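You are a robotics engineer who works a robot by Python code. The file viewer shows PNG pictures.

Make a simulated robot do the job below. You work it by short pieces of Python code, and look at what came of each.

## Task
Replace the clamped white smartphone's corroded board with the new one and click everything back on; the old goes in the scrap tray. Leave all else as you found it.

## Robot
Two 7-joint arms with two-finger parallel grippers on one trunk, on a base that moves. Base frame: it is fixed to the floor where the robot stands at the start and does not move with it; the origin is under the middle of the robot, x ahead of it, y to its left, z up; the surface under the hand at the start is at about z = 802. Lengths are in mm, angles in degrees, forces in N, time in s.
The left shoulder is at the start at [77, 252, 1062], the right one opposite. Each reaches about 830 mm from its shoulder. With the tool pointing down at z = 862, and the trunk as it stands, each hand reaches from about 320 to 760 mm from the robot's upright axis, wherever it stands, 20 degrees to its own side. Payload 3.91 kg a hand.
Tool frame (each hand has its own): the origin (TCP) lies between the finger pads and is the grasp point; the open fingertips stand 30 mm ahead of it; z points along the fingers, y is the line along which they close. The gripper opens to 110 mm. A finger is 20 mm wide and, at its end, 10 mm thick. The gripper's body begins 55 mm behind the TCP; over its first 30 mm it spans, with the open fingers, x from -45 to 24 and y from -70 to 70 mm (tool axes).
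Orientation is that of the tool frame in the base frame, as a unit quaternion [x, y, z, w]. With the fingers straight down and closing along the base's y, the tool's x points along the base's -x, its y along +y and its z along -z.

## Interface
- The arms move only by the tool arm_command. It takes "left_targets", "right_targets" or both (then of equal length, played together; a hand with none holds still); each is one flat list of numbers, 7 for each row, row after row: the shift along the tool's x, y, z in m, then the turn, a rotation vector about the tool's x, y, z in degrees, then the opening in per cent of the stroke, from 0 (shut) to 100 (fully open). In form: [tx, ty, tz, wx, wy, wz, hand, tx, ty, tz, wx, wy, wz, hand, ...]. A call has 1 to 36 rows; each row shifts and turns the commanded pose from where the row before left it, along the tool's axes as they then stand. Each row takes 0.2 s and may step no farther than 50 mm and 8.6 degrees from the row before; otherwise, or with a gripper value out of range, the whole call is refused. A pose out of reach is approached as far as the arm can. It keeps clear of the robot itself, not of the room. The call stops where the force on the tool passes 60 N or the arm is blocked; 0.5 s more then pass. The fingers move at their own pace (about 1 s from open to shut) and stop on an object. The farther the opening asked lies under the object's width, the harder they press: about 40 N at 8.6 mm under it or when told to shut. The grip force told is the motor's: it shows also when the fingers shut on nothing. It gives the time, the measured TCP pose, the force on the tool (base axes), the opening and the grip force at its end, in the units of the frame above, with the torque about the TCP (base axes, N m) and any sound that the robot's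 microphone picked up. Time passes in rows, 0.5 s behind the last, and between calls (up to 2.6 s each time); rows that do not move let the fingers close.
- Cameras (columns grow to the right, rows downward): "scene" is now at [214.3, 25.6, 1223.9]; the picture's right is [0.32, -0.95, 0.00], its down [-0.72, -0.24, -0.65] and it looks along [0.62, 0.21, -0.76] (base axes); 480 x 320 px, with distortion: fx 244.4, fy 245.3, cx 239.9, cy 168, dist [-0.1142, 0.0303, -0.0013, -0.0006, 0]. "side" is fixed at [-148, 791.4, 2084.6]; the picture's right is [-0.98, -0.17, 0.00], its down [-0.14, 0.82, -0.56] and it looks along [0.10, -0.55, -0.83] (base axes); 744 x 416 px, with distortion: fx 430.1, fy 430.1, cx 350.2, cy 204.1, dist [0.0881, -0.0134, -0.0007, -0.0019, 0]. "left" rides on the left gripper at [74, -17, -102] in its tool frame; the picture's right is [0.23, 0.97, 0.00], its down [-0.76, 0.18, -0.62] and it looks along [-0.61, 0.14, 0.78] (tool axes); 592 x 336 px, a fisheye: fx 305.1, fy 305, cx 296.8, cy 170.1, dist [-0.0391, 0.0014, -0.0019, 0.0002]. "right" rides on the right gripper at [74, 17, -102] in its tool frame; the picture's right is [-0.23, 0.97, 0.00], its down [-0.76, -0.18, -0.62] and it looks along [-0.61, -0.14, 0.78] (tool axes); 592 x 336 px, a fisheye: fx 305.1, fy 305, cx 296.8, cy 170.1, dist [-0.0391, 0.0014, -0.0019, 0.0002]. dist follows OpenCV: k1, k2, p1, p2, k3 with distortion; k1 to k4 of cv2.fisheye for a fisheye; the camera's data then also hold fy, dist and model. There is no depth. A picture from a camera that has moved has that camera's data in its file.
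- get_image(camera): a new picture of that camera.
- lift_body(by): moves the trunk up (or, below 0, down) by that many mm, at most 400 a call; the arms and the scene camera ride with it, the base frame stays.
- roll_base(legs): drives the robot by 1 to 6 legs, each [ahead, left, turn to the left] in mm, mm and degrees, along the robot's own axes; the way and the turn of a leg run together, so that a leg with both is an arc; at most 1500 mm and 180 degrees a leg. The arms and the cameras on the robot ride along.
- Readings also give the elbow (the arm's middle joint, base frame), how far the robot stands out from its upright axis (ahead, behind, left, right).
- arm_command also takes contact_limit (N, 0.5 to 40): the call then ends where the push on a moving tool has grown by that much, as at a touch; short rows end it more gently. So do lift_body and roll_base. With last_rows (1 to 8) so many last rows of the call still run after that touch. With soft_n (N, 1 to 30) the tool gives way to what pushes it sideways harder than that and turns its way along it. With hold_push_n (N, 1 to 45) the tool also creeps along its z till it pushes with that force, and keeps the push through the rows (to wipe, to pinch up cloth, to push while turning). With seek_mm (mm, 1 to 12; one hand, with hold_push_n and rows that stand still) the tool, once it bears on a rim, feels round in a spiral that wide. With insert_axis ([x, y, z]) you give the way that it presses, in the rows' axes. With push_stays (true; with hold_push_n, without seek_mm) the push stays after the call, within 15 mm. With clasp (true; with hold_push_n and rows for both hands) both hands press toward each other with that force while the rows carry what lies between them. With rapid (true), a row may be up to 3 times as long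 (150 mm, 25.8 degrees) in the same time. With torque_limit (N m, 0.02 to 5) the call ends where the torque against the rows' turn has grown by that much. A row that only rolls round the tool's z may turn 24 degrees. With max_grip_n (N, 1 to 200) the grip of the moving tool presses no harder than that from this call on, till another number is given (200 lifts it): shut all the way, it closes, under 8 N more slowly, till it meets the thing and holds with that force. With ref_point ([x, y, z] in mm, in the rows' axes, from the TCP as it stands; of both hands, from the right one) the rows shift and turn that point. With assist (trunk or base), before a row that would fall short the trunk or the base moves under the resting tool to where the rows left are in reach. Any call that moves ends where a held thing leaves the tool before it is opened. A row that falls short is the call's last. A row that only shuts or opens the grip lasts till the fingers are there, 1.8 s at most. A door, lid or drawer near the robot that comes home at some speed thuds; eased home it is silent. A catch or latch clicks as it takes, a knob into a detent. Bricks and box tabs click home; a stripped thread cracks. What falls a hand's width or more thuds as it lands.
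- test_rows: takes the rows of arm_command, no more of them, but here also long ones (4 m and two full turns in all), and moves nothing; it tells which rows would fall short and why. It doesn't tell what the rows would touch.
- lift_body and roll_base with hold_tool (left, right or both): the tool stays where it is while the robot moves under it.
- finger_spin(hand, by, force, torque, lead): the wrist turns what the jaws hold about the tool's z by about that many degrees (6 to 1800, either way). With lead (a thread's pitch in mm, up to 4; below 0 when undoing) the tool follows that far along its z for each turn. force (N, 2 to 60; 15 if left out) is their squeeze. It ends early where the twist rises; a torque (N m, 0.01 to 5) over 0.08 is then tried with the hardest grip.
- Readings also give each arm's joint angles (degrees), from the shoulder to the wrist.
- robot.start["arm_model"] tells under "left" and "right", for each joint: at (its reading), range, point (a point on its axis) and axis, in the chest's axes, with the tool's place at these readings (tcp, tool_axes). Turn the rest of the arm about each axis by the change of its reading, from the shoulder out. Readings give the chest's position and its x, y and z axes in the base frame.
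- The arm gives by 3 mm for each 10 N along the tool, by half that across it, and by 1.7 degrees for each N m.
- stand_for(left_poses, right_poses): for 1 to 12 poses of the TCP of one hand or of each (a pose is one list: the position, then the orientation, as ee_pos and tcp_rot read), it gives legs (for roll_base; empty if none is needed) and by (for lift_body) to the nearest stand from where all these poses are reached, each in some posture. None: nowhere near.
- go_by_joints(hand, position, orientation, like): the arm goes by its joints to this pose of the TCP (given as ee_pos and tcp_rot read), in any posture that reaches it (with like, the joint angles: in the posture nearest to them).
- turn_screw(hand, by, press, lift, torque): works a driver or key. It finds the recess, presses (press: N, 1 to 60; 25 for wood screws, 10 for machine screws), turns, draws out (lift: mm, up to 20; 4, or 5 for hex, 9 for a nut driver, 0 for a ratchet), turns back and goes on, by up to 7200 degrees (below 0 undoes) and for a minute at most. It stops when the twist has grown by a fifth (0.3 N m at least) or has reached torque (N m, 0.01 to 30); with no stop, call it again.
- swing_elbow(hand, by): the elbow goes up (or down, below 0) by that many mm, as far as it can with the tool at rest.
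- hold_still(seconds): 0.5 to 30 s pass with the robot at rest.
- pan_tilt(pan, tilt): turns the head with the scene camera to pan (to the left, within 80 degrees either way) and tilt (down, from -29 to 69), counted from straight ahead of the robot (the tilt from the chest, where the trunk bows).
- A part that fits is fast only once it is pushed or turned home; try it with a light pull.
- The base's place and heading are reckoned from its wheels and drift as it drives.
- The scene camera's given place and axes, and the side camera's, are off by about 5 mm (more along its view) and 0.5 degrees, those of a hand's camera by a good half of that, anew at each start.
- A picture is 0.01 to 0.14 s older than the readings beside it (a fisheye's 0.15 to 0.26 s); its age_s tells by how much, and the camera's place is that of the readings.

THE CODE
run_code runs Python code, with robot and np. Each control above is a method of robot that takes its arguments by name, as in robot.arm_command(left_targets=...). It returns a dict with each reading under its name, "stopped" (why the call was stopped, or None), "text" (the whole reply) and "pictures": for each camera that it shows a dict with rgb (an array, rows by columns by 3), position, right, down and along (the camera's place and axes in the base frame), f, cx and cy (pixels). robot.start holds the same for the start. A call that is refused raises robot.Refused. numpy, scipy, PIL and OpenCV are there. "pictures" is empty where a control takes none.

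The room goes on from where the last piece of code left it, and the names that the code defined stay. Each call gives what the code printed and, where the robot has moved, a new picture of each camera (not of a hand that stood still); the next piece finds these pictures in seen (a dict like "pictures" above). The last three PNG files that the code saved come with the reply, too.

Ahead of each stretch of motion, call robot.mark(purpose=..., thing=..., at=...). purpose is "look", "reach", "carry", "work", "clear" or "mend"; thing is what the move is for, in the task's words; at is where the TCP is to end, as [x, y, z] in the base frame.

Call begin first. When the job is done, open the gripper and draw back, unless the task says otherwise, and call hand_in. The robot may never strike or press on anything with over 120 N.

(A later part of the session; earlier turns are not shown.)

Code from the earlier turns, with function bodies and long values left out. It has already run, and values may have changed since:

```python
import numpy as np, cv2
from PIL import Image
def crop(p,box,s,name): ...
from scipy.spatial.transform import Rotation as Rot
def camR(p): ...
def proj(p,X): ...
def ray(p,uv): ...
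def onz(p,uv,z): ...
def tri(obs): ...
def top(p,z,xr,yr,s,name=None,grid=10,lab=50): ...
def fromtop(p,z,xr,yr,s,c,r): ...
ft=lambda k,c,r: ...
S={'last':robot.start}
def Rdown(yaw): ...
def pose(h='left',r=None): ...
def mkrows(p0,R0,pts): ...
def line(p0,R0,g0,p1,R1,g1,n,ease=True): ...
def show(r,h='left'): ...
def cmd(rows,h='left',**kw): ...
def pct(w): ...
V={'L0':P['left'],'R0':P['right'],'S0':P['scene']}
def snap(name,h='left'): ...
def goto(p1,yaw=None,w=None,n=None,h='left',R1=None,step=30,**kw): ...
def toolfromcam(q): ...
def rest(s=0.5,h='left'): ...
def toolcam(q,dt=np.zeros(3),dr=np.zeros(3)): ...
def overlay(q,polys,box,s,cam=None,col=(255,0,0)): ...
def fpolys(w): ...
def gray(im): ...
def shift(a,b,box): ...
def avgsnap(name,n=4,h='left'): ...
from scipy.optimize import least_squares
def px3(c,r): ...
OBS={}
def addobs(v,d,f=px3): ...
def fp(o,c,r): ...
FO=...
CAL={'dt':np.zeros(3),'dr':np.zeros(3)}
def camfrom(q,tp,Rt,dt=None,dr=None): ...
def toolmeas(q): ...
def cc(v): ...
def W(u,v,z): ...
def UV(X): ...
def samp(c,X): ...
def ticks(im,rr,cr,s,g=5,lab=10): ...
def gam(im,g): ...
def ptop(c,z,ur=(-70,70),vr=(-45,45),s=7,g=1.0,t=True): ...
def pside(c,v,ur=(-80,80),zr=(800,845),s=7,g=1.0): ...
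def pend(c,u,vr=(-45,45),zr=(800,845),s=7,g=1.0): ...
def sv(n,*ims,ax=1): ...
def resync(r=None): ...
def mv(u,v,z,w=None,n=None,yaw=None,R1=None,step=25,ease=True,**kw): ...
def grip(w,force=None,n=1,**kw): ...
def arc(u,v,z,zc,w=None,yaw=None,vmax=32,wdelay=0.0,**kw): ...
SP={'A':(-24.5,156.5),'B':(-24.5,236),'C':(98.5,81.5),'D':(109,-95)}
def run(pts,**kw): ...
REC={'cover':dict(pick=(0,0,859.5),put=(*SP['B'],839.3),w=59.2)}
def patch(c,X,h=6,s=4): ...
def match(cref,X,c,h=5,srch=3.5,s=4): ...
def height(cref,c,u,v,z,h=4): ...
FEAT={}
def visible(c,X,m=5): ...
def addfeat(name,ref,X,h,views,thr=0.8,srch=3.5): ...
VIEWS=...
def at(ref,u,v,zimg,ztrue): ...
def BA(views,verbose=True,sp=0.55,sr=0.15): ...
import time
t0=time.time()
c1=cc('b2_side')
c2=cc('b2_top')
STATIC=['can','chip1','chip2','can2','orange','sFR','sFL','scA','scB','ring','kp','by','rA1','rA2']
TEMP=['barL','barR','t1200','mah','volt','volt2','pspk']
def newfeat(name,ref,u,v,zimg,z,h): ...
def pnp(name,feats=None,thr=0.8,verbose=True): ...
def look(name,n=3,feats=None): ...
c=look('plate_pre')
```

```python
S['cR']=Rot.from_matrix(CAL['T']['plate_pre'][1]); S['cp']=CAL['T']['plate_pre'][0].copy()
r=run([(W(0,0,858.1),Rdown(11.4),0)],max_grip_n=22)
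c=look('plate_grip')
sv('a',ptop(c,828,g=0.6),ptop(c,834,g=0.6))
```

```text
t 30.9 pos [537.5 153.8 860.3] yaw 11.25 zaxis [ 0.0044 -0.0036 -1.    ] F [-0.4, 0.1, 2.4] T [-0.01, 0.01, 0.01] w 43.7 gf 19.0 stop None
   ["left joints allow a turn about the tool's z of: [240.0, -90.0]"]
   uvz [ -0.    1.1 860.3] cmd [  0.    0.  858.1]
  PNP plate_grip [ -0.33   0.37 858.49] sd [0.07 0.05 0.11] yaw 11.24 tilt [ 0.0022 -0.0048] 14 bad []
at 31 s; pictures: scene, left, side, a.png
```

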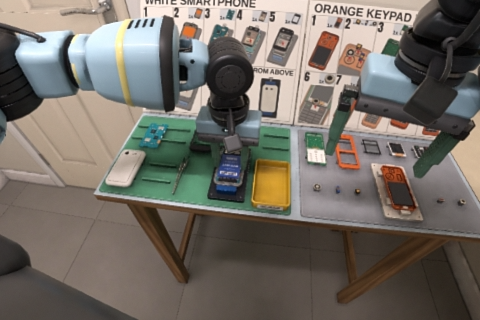

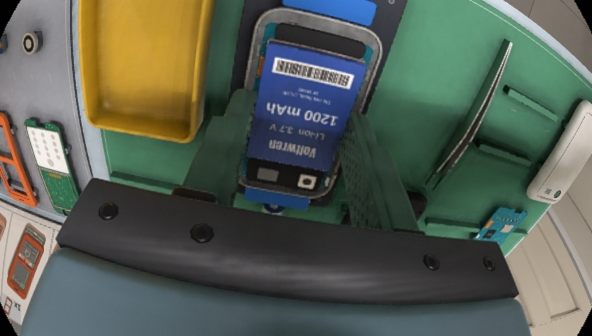

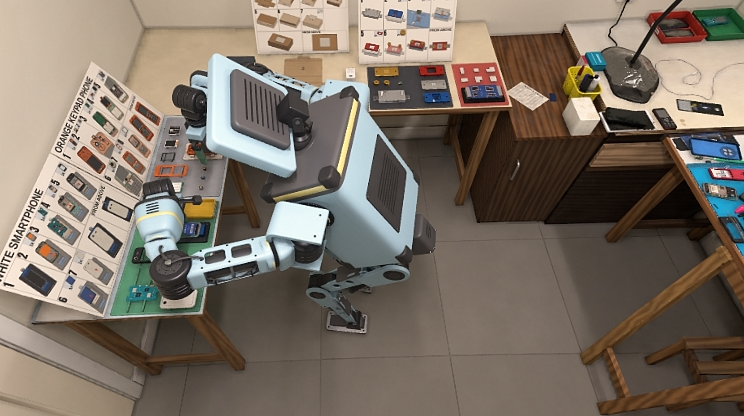

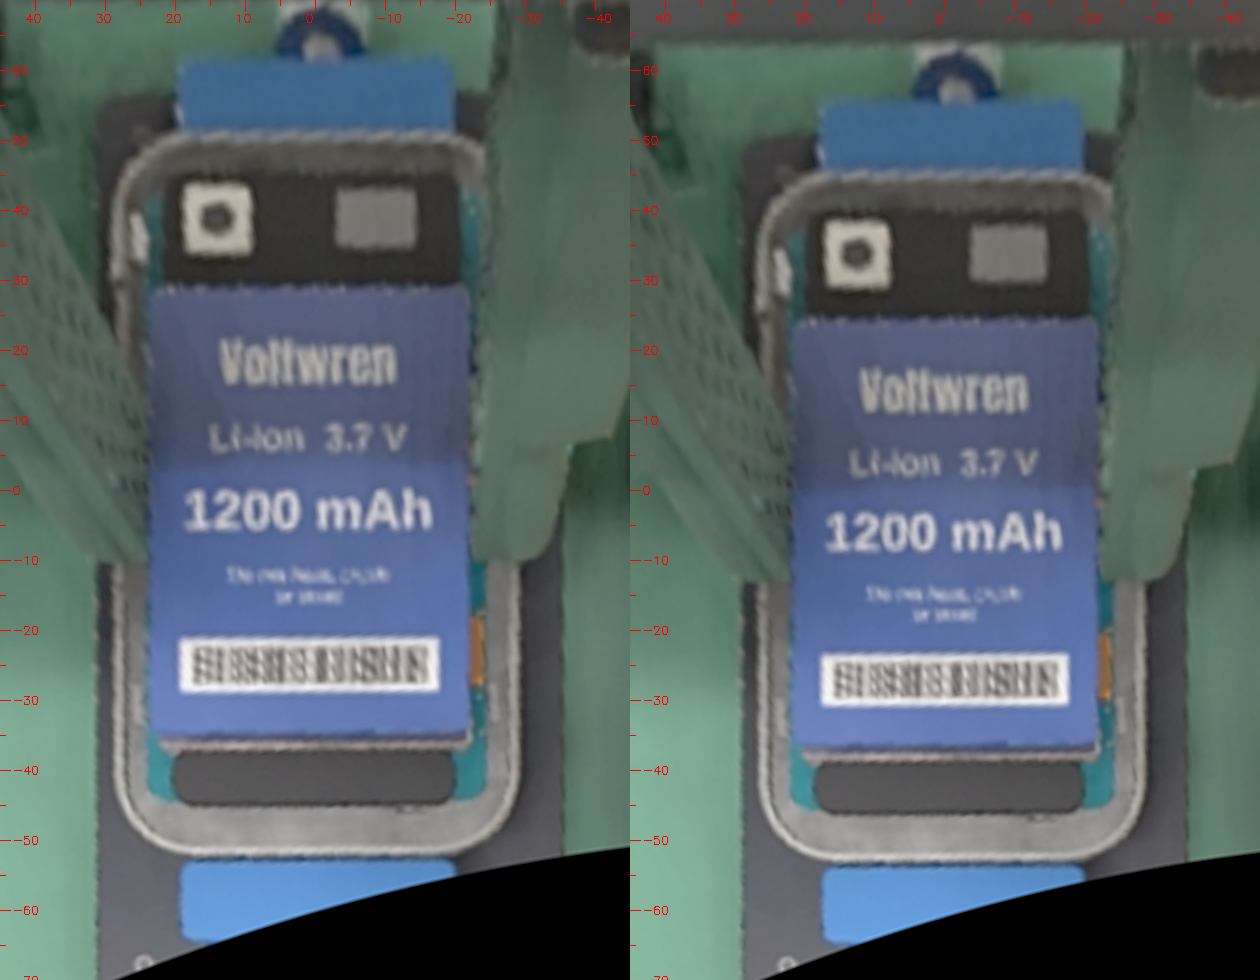

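```python
robot.mark(purpose='work',thing='battery and inner plate: pull off',at=W(0,0,876).tolist())
r=mv(0,0,876,n=9,ease=False,contact_limit=22)
c=look('plate_up',feats=STATIC)
im=Image.fromarray(gam(c['rgb'],0.6)).crop((210,0,400,220)).resize((950,1100),Image.BICUBIC); im.save('c.png')
sc=robot.get_image(camera='scene')['pictures']['scene']
crop(sc,(195,130,270,215),11,'a.png')
```

```text
t 33.0 pos [536.6 153.6 875.3] yaw 11.25 zaxis [ 0.0046 -0.0056 -1.    ] F [0.2, -0.2, -0.2] T [0.03, -0.02, -0.03] w 43.2 gf 19.1 stop None
   ["left joints allow a turn about the tool's z of: [240.0, -90.0]", 'heard: pop']
   uvz [ -0.9   1.1 875.3] cmd [  0.   0. 876.]
  PNP plate_up [  0.1    0.88 874.77] sd [0.17 0.3  0.13] yaw 11.27 tilt [ 0.0038 -0.0049] 7 bad []
at 33 s; pictures: scene, left, side, c.png, a.png
```

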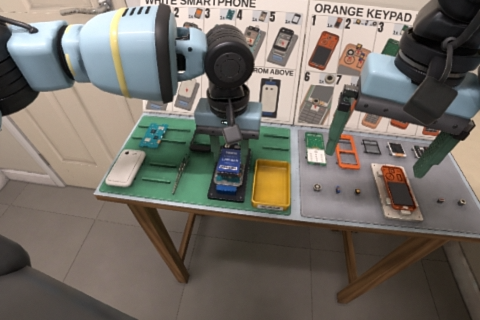

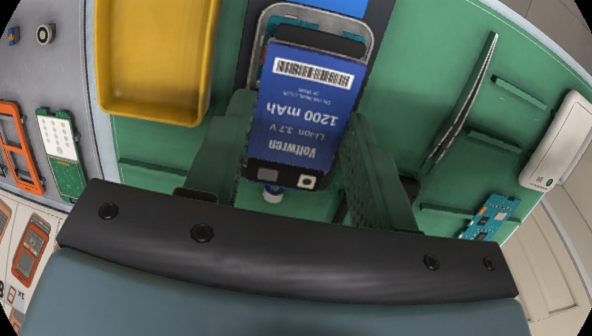

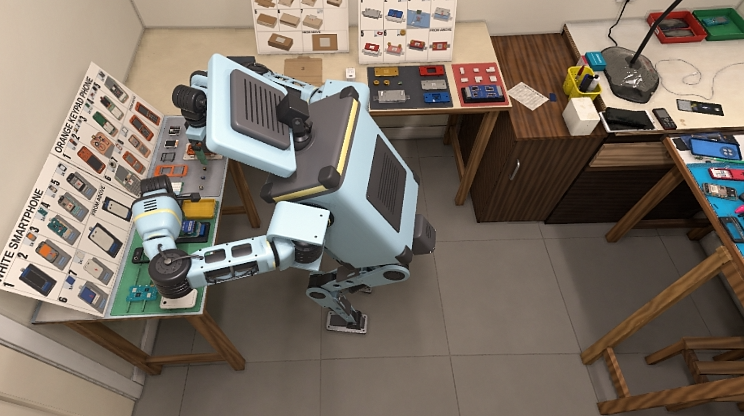

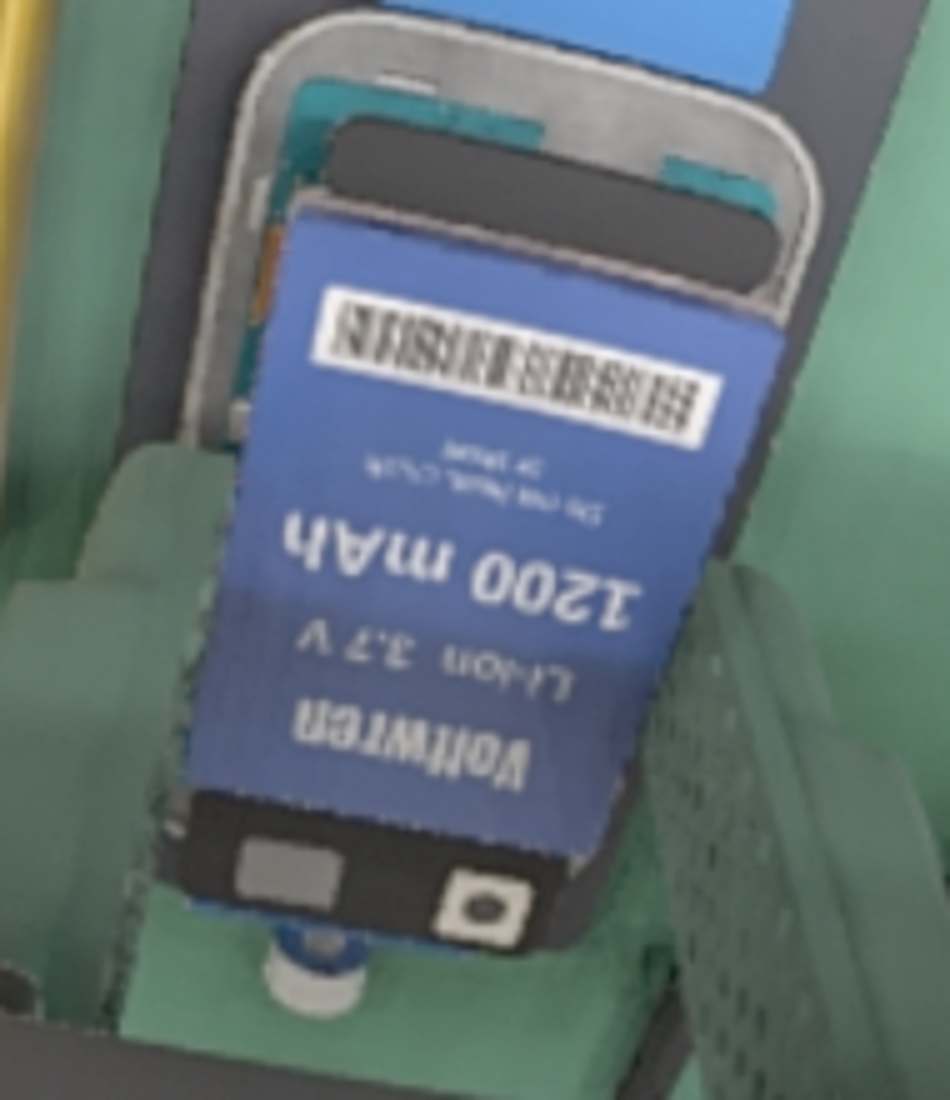

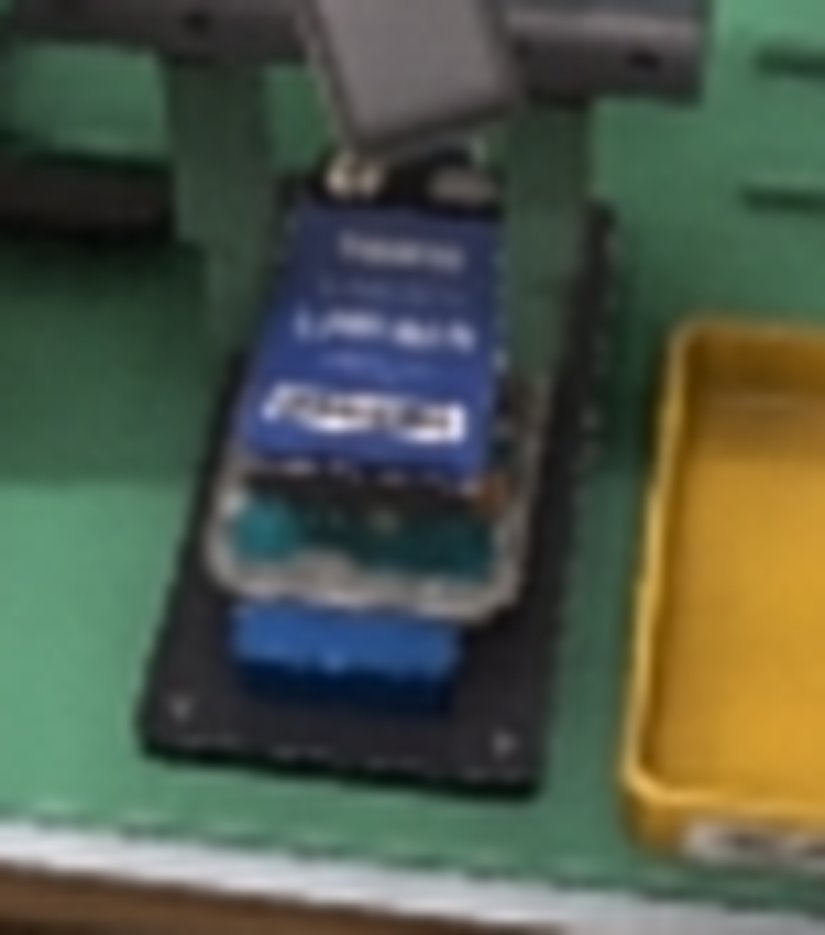

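```python
def inhand(name,ref):
    """the picture `name` as if taken from the tool pose of `ref`"""
    c=dict(cc(ref)); c['rgb']=V[name]['rgb']; return c
def held(name,ref,pts):
    out=[]
    for (u,v,z,h) in pts:
        p,s_,d=match(cc(ref),W(u,v,z),inhand(name,ref),h,4); out.append(((u,v),None if d is None else d.round(2).tolist(),round(s_,2)))
    for o in out: print('   held',o)
    return out
PLP=[(-27,14,834.1,5),(-27,-14,834.1,5),(13.5,-6,834.1,5),(13.5,7,834.1,5),(36,-9,831.2,6.5),(36,13,831.5,6)]
held('plate_up','plate_grip',PLP)
robot.mark(purpose='carry',thing='battery and inner plate',at=W(*SP['A'],840).tolist())
r=arc(*SP['A'],847,877,vmax=28)
r=mv(*SP['A'],835,n=6,ease=False,contact_limit=2.5)
c=look('plate_onA',feats=STATIC)
held('plate_onA','plate_grip',PLP)
sv('a',ptop(c,812,ur=(-90,50),vr=(100,215),s=7,g=0.7))
```

```text
held ((-27, 14), [0.16, 0.11], 0.98)
   held ((-27, -14), [0.06, 0.09], 0.97)
   held ((13.5, -6), [0.03, -0.05], 0.99)
   held ((13.5, 7), [0.09, -0.07], 0.99)
   held ((36, -9), [-0.05, -0.01], 0.99)
   held ((36, 13), [0.03, -0.07], 0.99)
t 35.2 pos [482.6 302.1 846.3] yaw 11.25 zaxis [ 0.0046 -0.0056 -1.    ] F [-1.0, -0.2, 0.9] T [0.01, 0.0, -0.02] w 43.2 gf 19.6 stop None
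   ["left joints allow a turn about the tool's z of: [230.0, -110.0]"]
   uvz [-24.5 157.3 846.3] cmd [-24.5 156.5 847. ]
t 36.8 pos [482.9 303.9 839.8] yaw 11.25 zaxis [ 0.0046 -0.0056 -1.    ] F [0.3, 0.9, 0.0] T [-0.03, 0.02, -0.03] w 43.2 gf 19.1 stop stopped in row 5 (left hand): the force on the tool changed by as much as was asked; the commanded pose now lies on the row's line, as far along as the tool got
   ["left joints allow a turn about the tool's z of: [230.0, -110.0]", "stopped in row 5 (left hand): the force on the tool changed by as much as was asked; the commanded pose now lies on the row's line, as far along as the tool got"]
   uvz [-23.9 159.  839.8] cmd [-24.5 156.5 839.8]
  PNP plate_onA [-23.94 158.57 839.78] sd [0.46 0.51 0.62] yaw 11.20 tilt [ 0.0028 -0.0041] 1 bad []
   held ((-27, 14), [0.18, 0.11], 0.98)
   held ((-27, -14), [0.06, 0.09], 0.97)
   held ((13.5, -6), [0.03, -0.05], 0.99)
   held ((13.5, 7), [0.08, -0.07], 0.99)
   held ((36, -9), [0.02, -0.04], 0.99)
   held ((36, 13), [0.05, -0.09], 0.99)
at 37 s; pictures: scene, left, side, a.png
```

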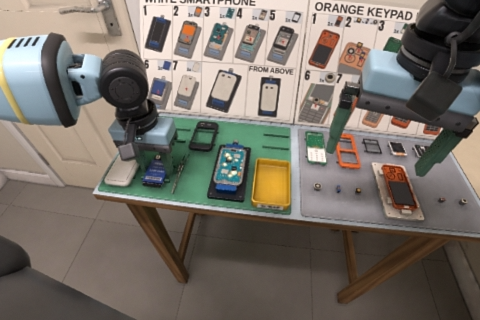

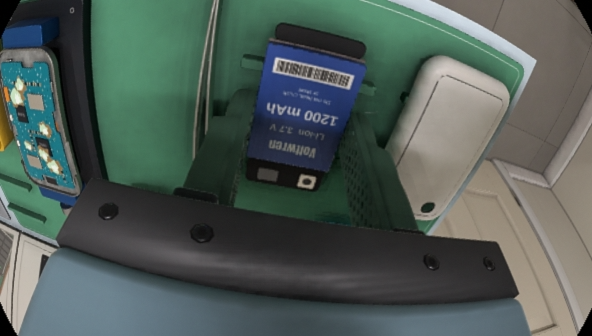

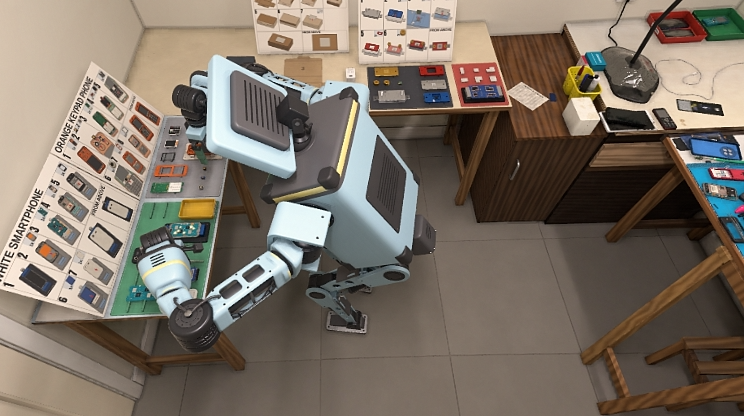

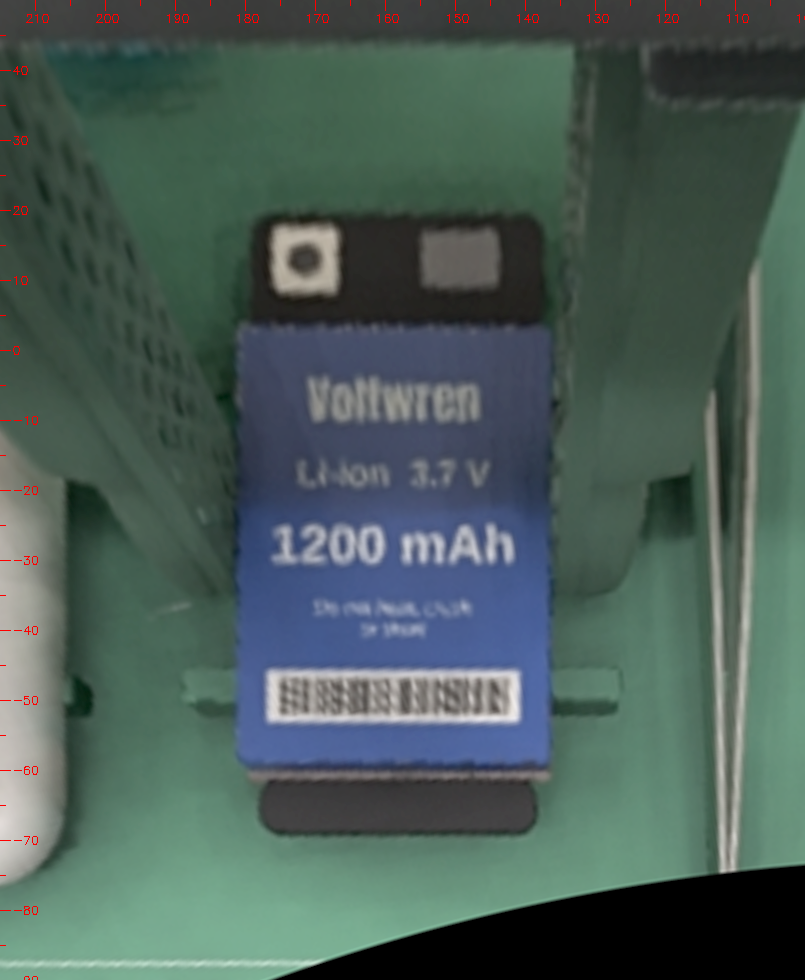

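```python
REC['plate']=dict(pick=(0,0,858.1),put=tuple(UV(S['cp'])),w=43.2)
robot.mark(purpose='clear',thing='battery and inner plate',at=S['cp'].tolist())
r=grip(51)
c=look('plate_rel',feats=STATIC)
held('plate_rel','plate_grip',PLP)
robot.mark(purpose='reach',thing='corroded board',at=W(18,0,870).tolist())
r=arc(10,0,872,876,w=62,wdelay=0.3)
c=look('ob_top',4,feats=STATIC)
sv('a',ptop(c,827,ur=(-56,56),vr=(-35,35),s=10,g=0.7),ptop(cc('plate_rel'),827,ur=(-56,56),vr=(-35,35),s=10,g=0.7))
im=Image.fromarray(gam(c['rgb'],0.7)).crop((210,0,400,200)).resize((1140,1200),Image.BICUBIC); im.save('c.png')
```

```text
t 37.4 pos [482.8 303.9 839.7] yaw 11.25 zaxis [ 0.0046 -0.0056 -1.    ] F [-0.2, -0.1, 0.8] T [0.01, -0.03, 0.01] w 51.2 gf 0.1 stop None
   ["left joints allow a turn about the tool's z of: [230.0, -110.0]"]
   uvz [-24.  159.1 839.7] cmd [-24.5 156.5 839.8]
  PNP plate_rel [-23.25 156.3  837.64] sd [0.29 0.17 0.64] yaw 11.06 tilt [ 0.0029 -0.0017] 2 bad []
   held ((-27, 14), [0.25, 0.12], 0.98)
   held ((-27, -14), [0.14, 0.09], 0.97)
   held ((13.5, -6), [0.13, -0.05], 0.98)
   held ((13.5, 7), [0.17, -0.05], 0.98)
   held ((36, -9), [0.12, -0.07], 0.99)
   held ((36, 13), [0.17, -0.08], 0.99)
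t 39.7 pos [547.7 155.9 871.4] yaw 11.25 zaxis [ 0.0002 -0.002  -1.    ] F [0.7, -0.1, -0.3] T [-0.01, 0.02, 0.02] w 61.1 gf 0.1 stop None
   ["left joints allow a turn about the tool's z of: [240.0, -100.0]"]
   uvz [ 10.4   1.2 871.4] cmd [ 10.  -0. 872.]
  PNP ob_top [ 10.94   0.58 872.65] sd [0.16 0.2  0.15] yaw 11.31 tilt [ 0.0004 -0.0012] 7 bad []
at 40 s; pictures: scene, left, side, a.png, c.png
```

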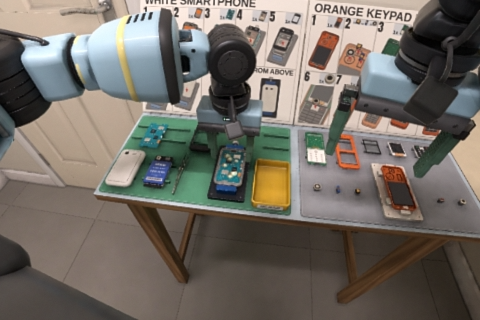

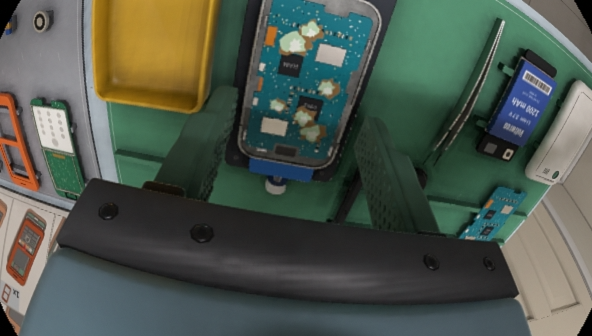

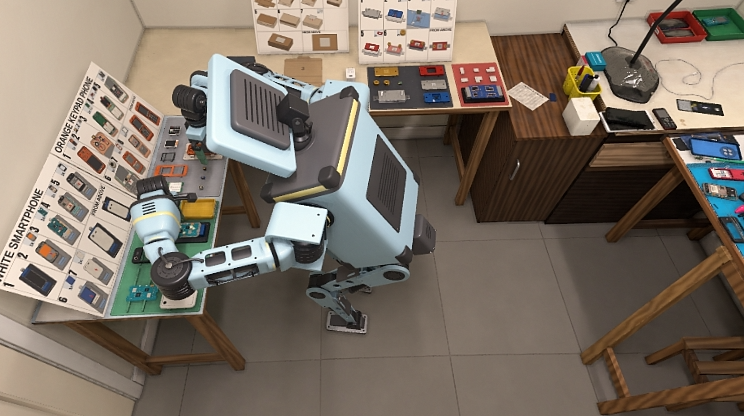

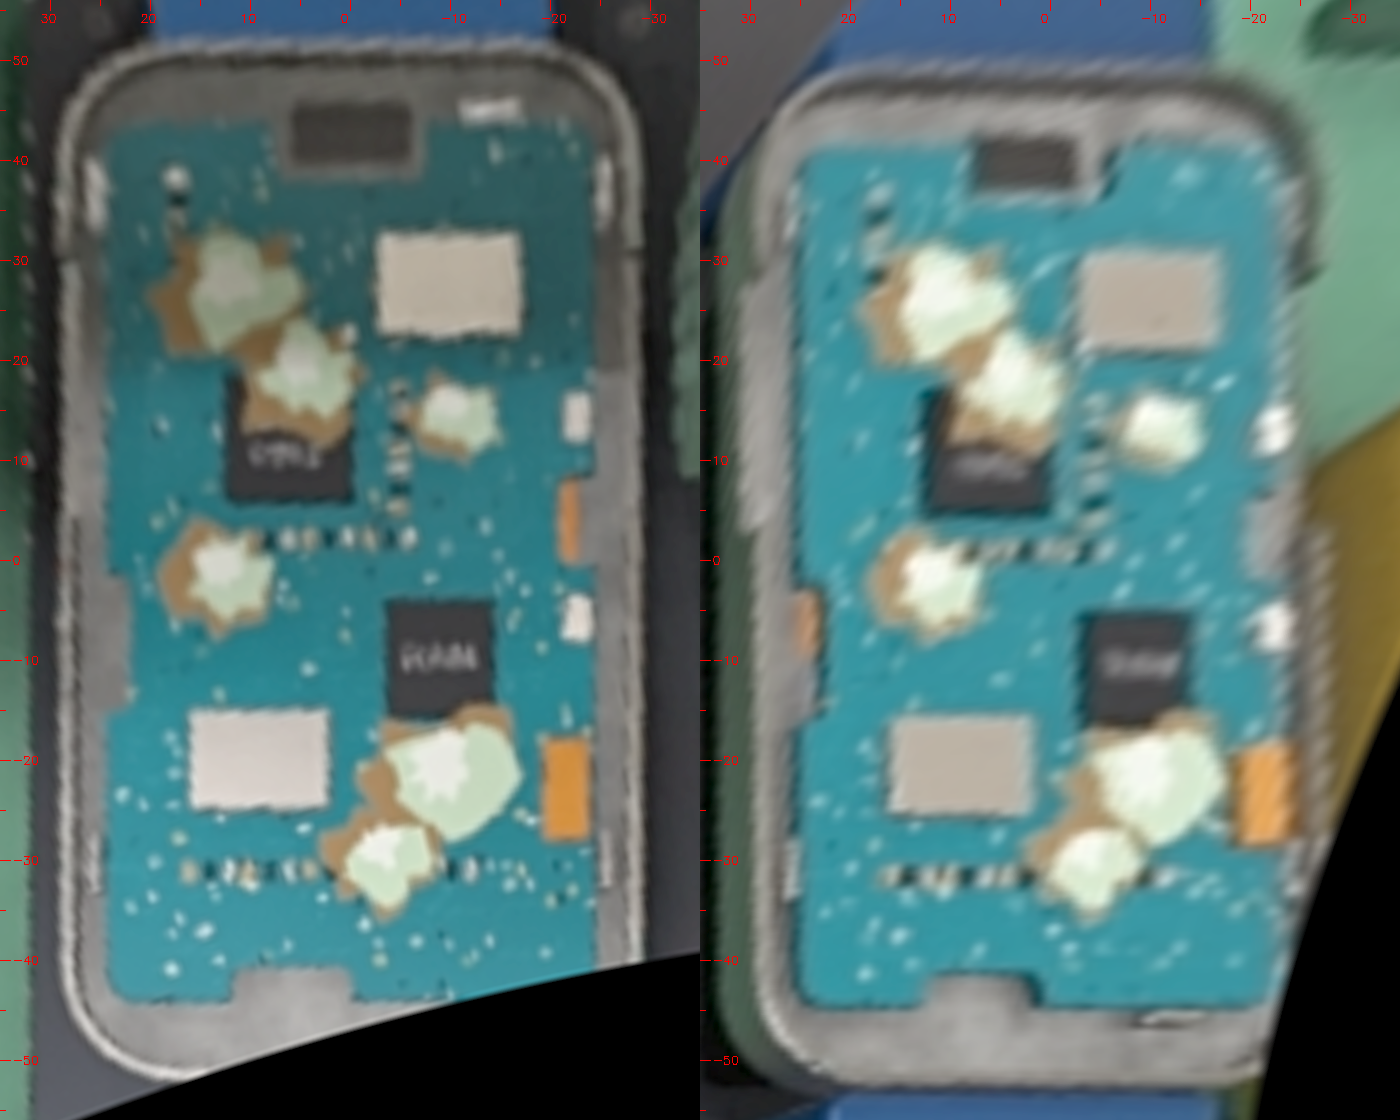

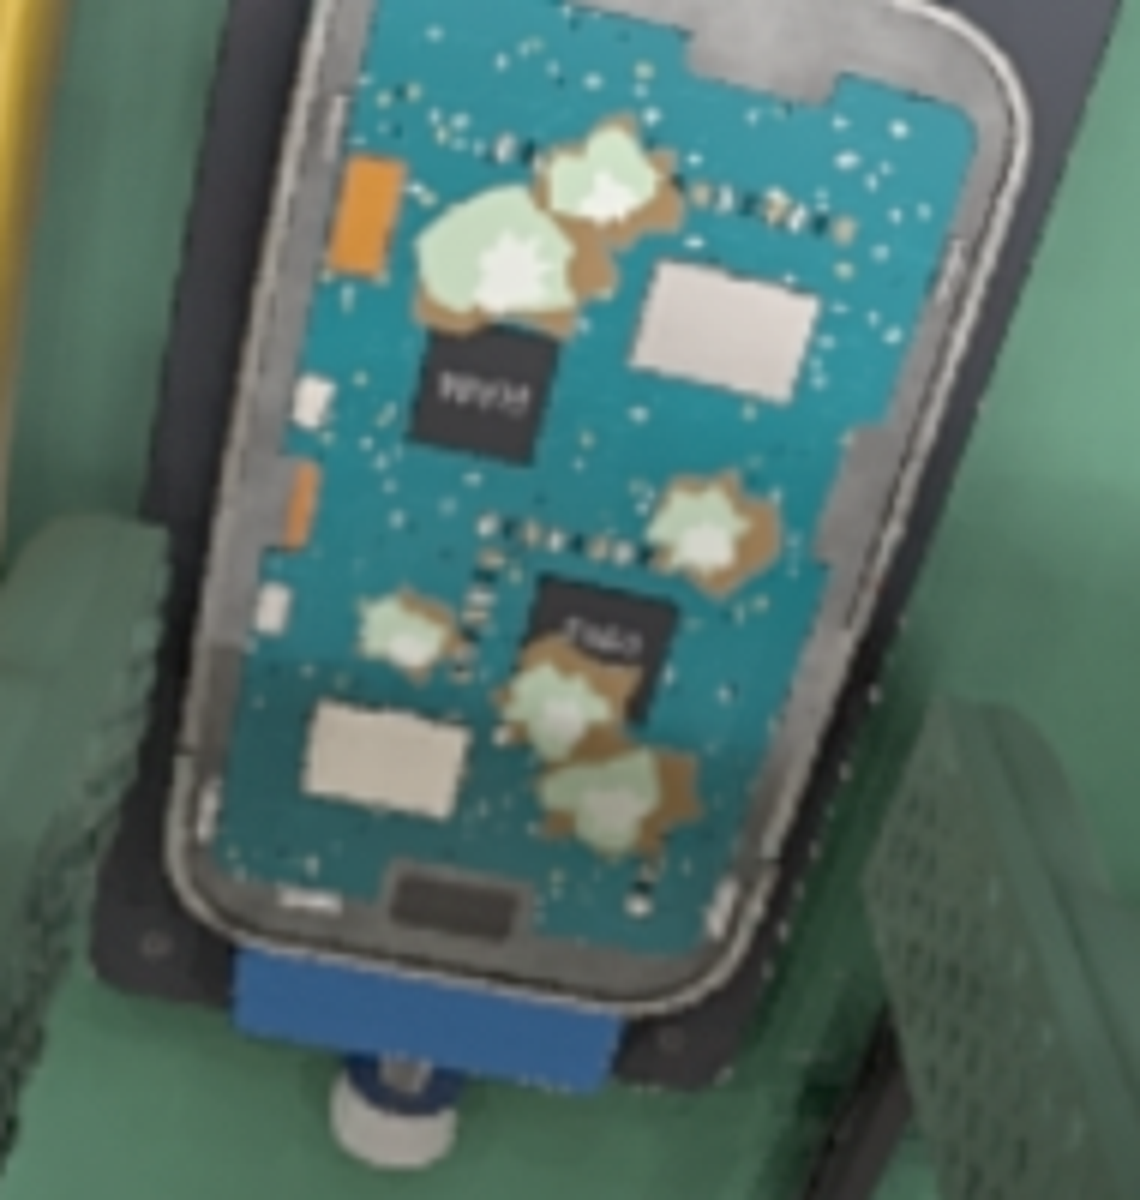

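```python
NV=['plate_pre','plate_grip','plate_up','plate_onA','plate_rel','ob_top']
ov=['plate_onA','plate_rel','ob_top']
OB=[('o_can',(-20,9.2,827,828),8),('o_can2',(27.5,-10,827,828),8),('o_ram',(-8,-9,827,827.5),5.5),('o_or',(-23,-21.3,827,828),5),('o_dots',(-38,15,827,826.6),5),('o_dots2',(-37.5,-8,827,826.6),5),('o_c1',(-2,13,827,827.5),6),('o_c2',(26,12,827,827.5),7),('o_c3',(14,-11,827,827.5),5)]
for n,a,h in OB: print(n,addfeat(n,'ob_top',at('ob_top',*a),h,ov,thr=0.7,srch=4.5))
for n,a,h in [('bzL',(36.5,25.5,827,827),3),('bzR',(36.5,-25.5,827,827),3)]: print(n,addfeat(n,'ob_top',at('ob_top',*a),h,['b2_side','b2_top','plate_pre'],thr=0.7))
VIEWS+=NV
for k in ['jFL','jFR','jNL']:
    for kk in [kk for kk in OBS if kk[1]==k]: del OBS[kk]
BA(VIEWS)
```

```text
o_can [('plate_onA', 0.93), ('plate_rel', 0.94)]
o_can2 [('plate_onA', 0.88), ('plate_rel', 0.86)]
o_ram [('plate_onA', 0.87), ('plate_rel', 0.85)]
o_or []
o_dots [('plate_onA', 0.9), ('plate_rel', 0.88)]
o_dots2 [('plate_onA', 0.88), ('plate_rel', 0.87)]
o_c1 [('plate_onA', 0.96), ('plate_rel', 0.96)]
o_c2 [('plate_onA', 0.95), ('plate_rel', 0.95)]
o_c3 [('plate_onA', 0.97), ('plate_rel', 0.97)]
bzL [('b2_side', 0.83), ('b2_top', 0.85), ('plate_pre', 0.86)]
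bzR [('b2_side', 0.8), ('b2_top', 0.89), ('plate_pre', 0.93)]
cost 69.2 dt [-3.32 -0.54  1.84] [0.64 0.39 0.75] dr [ 0.39 -0.01  0.19] fx [ 1.08 -0.24  0.01]
L0 [ -66.86  241.29 1061.61] yaw 0.02 [ 0.0026 -0.0017] [0.09 1.09 0.2 ] 11
L1 [ -7.66   0.5  945.04] yaw 11.09 [-0.001   0.0033] [-0.1  -0.4  -0.04] 13
L2c [ -3.47   0.8  888.79] yaw 11.07 [-0.0028 -0.0043] [-0.47  0.12  0.9 ] 11
L3 [ -0.73   0.31 860.6 ] yaw 11.40 [-0.0039 -0.0043] [-0.62  0.19  0.46] 9
cover_grip [ -0.89   0.42 860.34] yaw 11.40 [ 0.0006 -0.0013] [-0.6   0.33  0.12] 9
cover_up [ -0.76   0.66 880.6 ] yaw 11.38 [ 0.0003 -0.0023] [ 0.5  -0.13 -0.42] 8
cover_overB [-25.25 236.3  852.71] yaw 11.37 [-0.0002 -0.0001] [ 0.08 -0.11  0.27] 4
cover_onB [-25.11 236.93 839.87] yaw 11.35 [ 0.0029 -0.0014] [ 0.48 -0.14  0.34] 4
bat_side [ -8.06  94.93 880.35] yaw 11.45 [-0.0013  0.0023] [0.2  0.28 0.12] 8
bat_top [ -0.68   0.32 881.34] yaw 11.48 [-0.0017  0.0029] [-0.79  0.19 -1.45] 11
frame_grip [ -0.35   0.28 860.99] yaw 11.50 [-0.001   0.0029] [ 0.33 -0.03  0.14] 15
frame_up [  0.32  -0.08 877.16] yaw 11.51 [-0.0014  0.0022] [ 0.45  0.21 -0.61] 12
frame_overC [ 98.07  82.38 851.35] yaw 11.44 [-0.0018  0.0049] [ 0.41 -0.77  1.4 ] 6
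frame_onC [ 98.16  81.99 842.48] yaw 11.46 [-0.0023  0.0039] [-0.03  0.25 -0.21] 6
b2_side [ 35.67  62.48 880.38] yaw 11.56 [0.0024 0.0019] [1.44 0.37 0.29] 15
b2_top [ -5.25   0.18 875.64] yaw 11.58 [-0.0008  0.0041] [-0.32 -0.03 -1.44] 17
plate_pre [ -0.12  -0.46 858.21] yaw 11.64 [0.0002 0.0032] [0.07 0.4  0.36] 16
plate_grip [ -0.32   0.49 858.54] yaw 11.24 [ 0.0026 -0.005 ] [-0.14 -0.56 -0.88] 14
plate_up [  0.16   0.97 874.82] yaw 11.28 [ 0.0039 -0.005 ] [-0.21 -0.03 -0.56] 7
plate_onA [-23.62 157.8  839.88] yaw 11.18 [ 0.0022 -0.0041] [-0.46 -0.61 -0.2 ] 9
plate_rel [-23.81 157.66 839.61] yaw 11.22 [ 0.0022 -0.0041] [-0.54 -0.79 -0.35] 10
ob_top [ 11.05   0.76 872.77] yaw 11.31 [-0.0001 -0.0015] [ 0.96 -0.06  0.34] 17
barL [-27.01  14.52 834.28] [0.46 0.29 0.82] 7 []
barR [-27.08 -14.19 834.29] [0.49 0.28 0.87] 7 []
by [ -19.68 -230.83  812.33] [0.98 1.62 1.73] 6 []
bzL [ 37.33  25.84 826.4 ] [0.52 0.31 0.84] 4 []
bzR [ 35.88 -25.27 827.97] [0.82 0.31 1.18] 4 [('b2_side', 1.8)]
cNL [-43.28  21.31 836.02] [0.5  0.53 1.63] 4 []
cNR [-43.38 -20.72 836.92] [0.8  0.31 3.22] 4 []
can [ 68.49 221.33 810.88] [0.52 0.51 0.82] 15 []
can2 [115.57 202.01 810.6 ] [0.56 0.55 0.93] 3 []
chip1 [ 78.74 203.5  810.38] [0.51 0.5  0.83] 16 []
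chip2 [100.79 218.67 810.18] [0.55 0.56 0.89] 8 []
cspk [ 37.05  -6.15 836.27] [0.74 0.34 1.08] 4 []
fspk [ 37.24  -4.79 834.64] [0.58 0.29 0.87] 3 []
kp [  85.78 -191.68  810.32] [1.03 0.8  1.28] 16 []
mah [ -6.3  -10.28 834.2 ] [0.5  0.28 0.86] 7 []
o_c1 [ -2.5   12.87 828.62] [0.5  0.32 0.88] 3 []
o_c2 [ 25.15  11.84 828.62] [0.54 0.32 0.89] 3 []
o_c3 [ 13.33 -10.88 828.56] [0.54 0.31 0.92] 3 []
o_can [-20.12   9.22 828.25] [0.49 0.32 0.88] 3 []
o_can2 [ 26.84  -9.89 828.27] [0.56 0.31 0.92] 3 []
o_dots [-37.95  15.12 827.58] [0.47 0.32 0.87] 3 []
o_dots2 [-37.68  -7.87 828.55] [0.49 0.32 0.9 ] 3 []
o_ram [ -8.27  -8.85 828.14] [0.51 0.31 0.91] 3 []
orange [ 65.57 191.09 810.71] [0.49 0.46 0.8 ] 16 []
pspk [ 36.08  -8.85 831.21] [0.56 0.29 0.86] 4 []
rA1 [-46.28 127.09 808.03] [0.69 0.61 1.34] 4 []
rA2 [ -2.08 126.99 807.56] [0.87 0.53 1.3 ] 3 []
ring [ -19.63 -186.46  813.1 ] [0.77 1.02 1.38] 14 []
sFL [ 66.32  30.72 811.37] [0.72 0.34 1.32] 3 []
sFR [ 67.23 -29.95 810.11] [0.67 0.33 0.98] 5 []
sNL [-66.52  30.39 810.78] [0.47 0.34 0.9 ] 3 []
scA [-35.01 145.04 802.27] [0.46 0.36 0.65] 15 []
scB [-32.83 193.68 801.99] [0.49 0.36 0.67] 7 [('frame_up', 1.1)]
t1200 [ -6.23   9.51 834.17] [0.48 0.28 0.8 ] 8 []
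tcorner [-98.19 284.02 800.51] [0.61 0.62 1.04] 2 []
volt [ 13.51  -6.36 834.16] [0.51 0.28 0.83] 8 []
volt2 [ 13.51   6.49 834.18] [0.5  0.28 0.81] 8 []
at 40 s; pictures: none, as the robot has not moved
```

```python
for k in FEAT:
    if k in CAL['X'] and (FEAT[k]['ref'],k) in OBS:
        c=cc(FEAT[k]['ref']); FEAT[k]['X']=onz(c,OBS[(FEAT[k]['ref'],k)],CAL['X'][k][2])[0]
OBF=[n for n,a,h in OB if n!='o_or']
def sync(name,rot=False):
    T=CAL['T'][name]; S['cp']=T[0].copy()
    if rot: S['cR']=Rot.from_matrix(T[1])
# keep half of the seen offset
S['cp']=S['cp']+0.7*(CAL['T']['ob_top'][0]-S['cp'])
pts=line(S['cp'],S['cR'],S['g'],W(17.7,0,861),Rdown(11.4),pct(53.5),3)+line(W(17.7,0,861),Rdown(11.4),pct(53.5),W(17.7,0,852.5),Rdown(11.4),pct(53.5),8,False)
r=run(pts,contact_limit=2)
c=look('ob_pre',4,feats=STATIC+OBF+['bzL'])
sv('a',ptop(c,827,ur=(-40,56),vr=(-40,40),s=10,g=0.7))
```

```text
t 40.8 pos [551.4 157.7 862.4] yaw 11.25 zaxis [ 0.0028 -0.0078 -1.    ] F [-0.5, -0.6, 0.1] T [-0.03, -0.03, 0.03] w 53.8 gf 0.1 stop None
   ['left hand out of reach, approached as far as the arm can: row 3 (row 3: joint 2 at its end (1 is at the shoulder); short by 5.0 mm and 0.0 degrees)', "left joints allow a turn about the tool's z of: [240.0, -100.0]"]
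   uvz [ 14.4   2.2 862.4] cmd [ 17.7  -0.  852.5]
  PNP ob_pre [ 14.25   1.85 864.43] sd [0.07 0.05 0.12] yaw 11.25 tilt [ 0.0007 -0.0018] 14 bad []
at 41 s; pictures: scene, left, side, a.png
```

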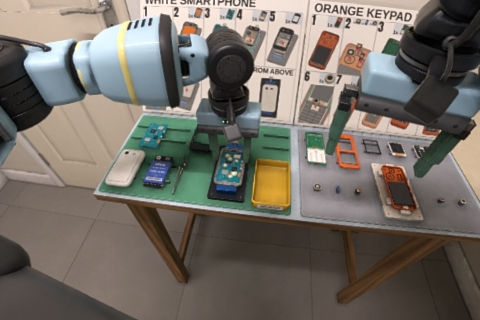

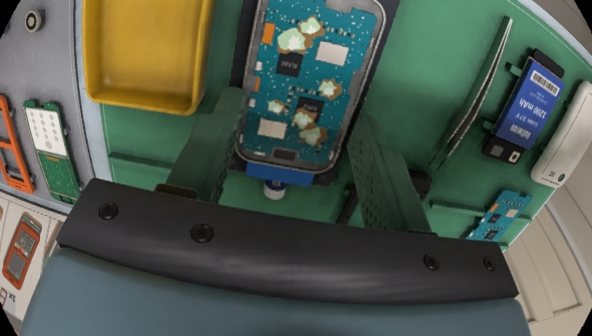

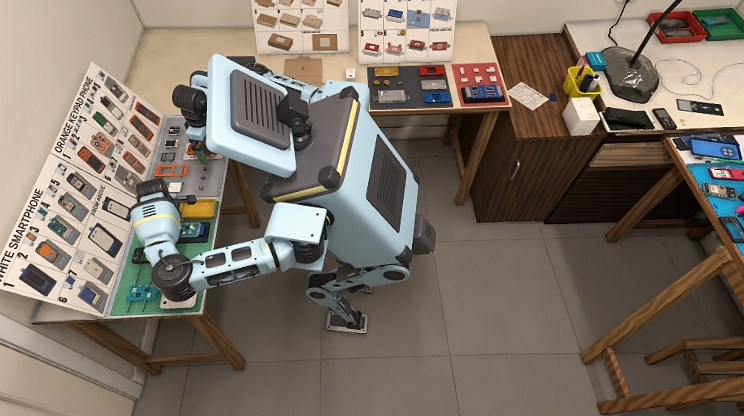

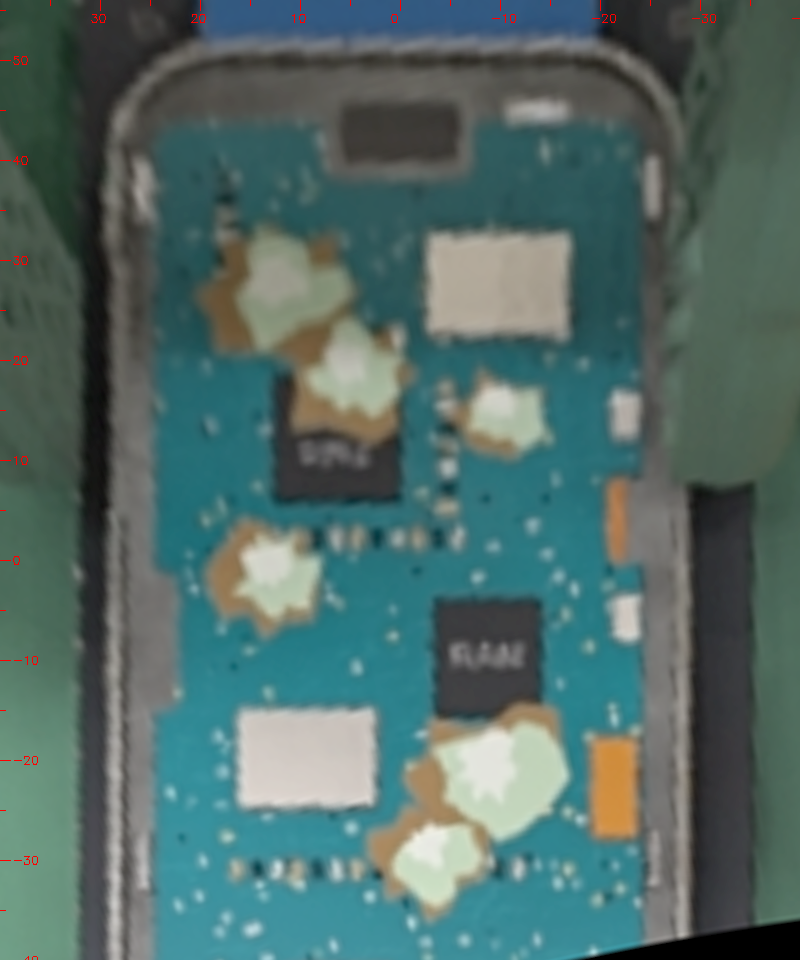

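```python
r=S['last']; print(r['left_joint angles'],r['left_elbow'],r['chest position'],r['chest axes'])
AM=robot.start['arm_model']['left']
def fk(q,r):
    R=np.eye(3); t=np.zeros(3); pts=[]
    for i in range(7):
        a=np.array(AM['axis'][i]); a=a/np.linalg.norm(a); p=np.array(AM['point'][i])
        pts.append(R@p+t)
        Ri=Rot.from_rotvec(a*np.radians(q[i]-AM['at'][i])).as_matrix()
        t=t+R@(p-Ri@p); R=R@Ri
    C=np.array(r['chest axes']).T; c0=np.array(r['chest position'])
    return c0+C@(R@np.array(AM['tcp'])+t), C@R@np.array(AM['tool_axes']).T, c0+C@pts[3]
q0=np.array(r['left_joint angles']); print(fk(q0,r))
def ik(p,Rt,ez,q0):
    def f(q):
        a,b,e=fk(q,r); return np.r_[a-p,200*Rot.from_matrix(b@Rt.T).as_rotvec(),0.3*(e[2]-ez)]
    s=least_squares(f,q0); return s.x,s.cost,fk(s.x,r)[2]
for tgt in [(17.7,0,855),(-20,-95,860),(106,210,838),(-24.5,236,840)]:
    q=q0.copy(); print(tgt)
    for ez in [1120,1080,1040,1000,960,920]:
        q,cst,e=ik(W(*tgt),Rdown(11.4).as_matrix(),ez,q); print('  ',ez,q.round(0),round(cst,2),e.round(0))
```

```text
[-56.5, 146.5, 87.2, 93.6, 90.9, -87.3, 71.4] [367.3, 412.0, 1063.5] [59.3, -0.4, 1071.1] [[0.8447, 0.0, -0.5352], [0.0, 1.0, 0.0], [0.5352, 0.0, 0.8447]]
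(array([550.02426394, 157.69450464, 863.32038101]), array([[-0.9804371 , -0.19673623,  0.00288646],
       [-0.19679195,  0.9804198 , -0.00806286],
       [-0.00124341, -0.00840615, -0.99995502]]), array([ 370.28435436,  410.30299154, 1064.79620396]))
(17.7, 0, 855)
   1120 [-44. 150.  68.  92. 102. -75.  70.] 0.0 [ 373.  394. 1120.]
   1080 [-53. 148.  81.  92.  94. -83.  71.] 0.0 [ 373.  403. 1080.]
   1040 [-62. 148.  93.  92.  86. -91.  71.] 0.0 [ 372.  405. 1040.]
   1000 [ -71.  149.  106.   92.   79. -100.   70.] 0.0 [ 370.  399. 1000.]
   960 [ -79.  152.  119.   92.   70. -108.   67.] 0.0 [366. 385. 960.]
   920 [ -88.  157.  132.   92.   60. -117.   63.] 0.0 [360. 360. 920.]
(-20, -95, 860)
   1120 [-45. 163.  71.  88. 102. -76.  79.] 0.0 [ 397.  322. 1120.]
   1080 [-53. 161.  83.  88.  94. -84.  81.] 0.0 [ 400.  331. 1080.]
   1040 [-62. 161.  94.  88.  86. -92.  81.] 0.0 [ 400.  332. 1040.]
   1000 [ -70.  162.  105.   88.   78. -101.   79.] 0.0 [ 396.  326. 1000.]
   960 [ -78.  165.  116.   88.   69. -109.   77.] 0.0 [389. 311. 960.]
   920 [ -86.  170.  128.   88.   57. -118.   72.] 0.0 [378. 286. 920.]
(106, 210, 838)
   1120 [-40. 135.  54.  76. 109. -71.  35.] 0.0 [ 320.  472. 1120.]
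   1080 [-51. 131.  73.  76.  97. -80.  37.] 0.0 [ 315.  485. 1080.]
   1040 [-63. 130.  93.  76.  87. -88.  38.] 0.0 [ 311.  488. 1040.]
   1000 [-75. 132. 113.  76.  77. -97.  36.] 0.0 [ 310.  482. 1000.]
   960 [ -85.  136.  132.   76.   65. -105.   33.] 0.0 [312. 466. 960.]
   920 [ -93.  144.  150.   76.   50. -114.   27.] 0.0 [317. 436. 920.]
(-24.5, 236, 840)
   1120 [-28. 114.  48. 111.  96. -72.  52.] 0.0 [ 223.  546. 1120.]
   1080 [-46. 110.  70. 111.  91. -81.  52.] 0.0 [ 217.  554. 1080.]
   1040 [-67. 109.  96. 111.  86. -89.  52.] 0.0 [ 214.  555. 1040.]
   1000 [-88. 112. 121. 111.  81. -96.  51.] 0.0 [ 212.  551. 1000.]
   960 [-102.  117.  140.  111.   76. -105.   49.] 0.0 [213. 540. 960.]
   920 [-111.  124.  154.  111.   69. -113.   46.] 0.0 [216. 521. 920.]
at 41 s; pictures: none, as the robot has not moved
```

```python
sd_=robot.get_image(camera='side')['pictures']['side']
print('desk edge',onz(sd_,[(370,112),(510,108),(160,115)],790).round(0),'legs',onz(sd_,[(462,203),(252,225),(238,368),(345,330),(436,250)],0).round(0))
crop(sd_,(150,60,520,400),3,'a.png')
def rr(dx,dy,th):
    Rz=Rot.from_euler('z',th,degrees=True); b=np.array([4.1,-2.1,0])
    return {'chest position':Rz.apply(np.array(S['last']['chest position'])-b)+b+[dx,dy,0],'chest axes':Rz.apply(np.array(S['last']['chest axes']))}
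for opt in [(0,-100,0),(0,-140,0),(30,-110,0),(0,0,-12),(0,0,-18),(0,-60,-8),(40,-60,-6)]:
    r=rr(*opt); out=[]
    for tgt in [(17.7,0,855),(-5,-95,845),(106,210,838),(-24.5,236,840),(98,81,842)]:
        q,cst,e=ik(W(*tgt),Rdown(11.4).as_matrix(),1100,np.array([-45,135,70,92,98,-80,60.])); out.append((q[[0,1,3]].round(0).astype(int).tolist(),round(cst)))
    print(opt,out)
r=S['last']
sv('b',ptop(cc('L1'),824,ur=(-90,50),vr=(-150,-30),s=5),ptop(cc('L0'),824,ur=(-90,50),vr=(-150,-30),s=5))
```

```text
desk edge [[   3. -548.  790.]
 [-574. -668.  790.]
 [ 852. -371.  790.]] legs [[-544. -718.    0.]
 [ 617. -360.    0.]
 [ 445.  387.    0.]
 [  -7.  135.    0.]
 [-415. -381.    0.]]
(0, -100, 0) [([-47, 136, 94], 0), ([-48, 148, 93], 0), ([-44, 129, 65], 0), ([-26, 105, 101], 0), ([-46, 137, 73], 0)]
(0, -140, 0) [([-46, 131, 94], 0), ([-48, 143, 94], 0), ([-43, 129, 58], 0), ([-22, 104, 96], 0), ([-46, 135, 70], 0)]
(30, -110, 0) [([-46, 131, 102], 0), ([-48, 144, 101], 0), ([-42, 122, 73], 0), ([-11, 101, 106], 0), ([-45, 131, 82], 0)]
(0, 0, -12) [([-45, 129, 106], 0), ([-48, 144, 100], 0), ([-34, 111, 90], 0), ([-141, 82, 120], 0), ([-43, 124, 91], 0)]
(0, 0, -18) [([-42, 119, 112], 0), ([-46, 135, 107], 0), ([166, 78, 95], 0), ([-91, 76, 124], 0), ([-38, 114, 97], 0)]
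(0, -60, -8) [([-45, 127, 103], 0), ([-48, 141, 100], 0), ([-37, 115, 80], 0), ([-156, 82, 112], 0), ([-44, 126, 85], 0)]
(40, -60, -6) [([-45, 127, 111], 0), ([-48, 142, 107], 0), ([-35, 111, 89], 0), ([-135, 82, 118], 0), ([-43, 123, 94], 0)]
at 41 s; pictures: a.png, b.png
```

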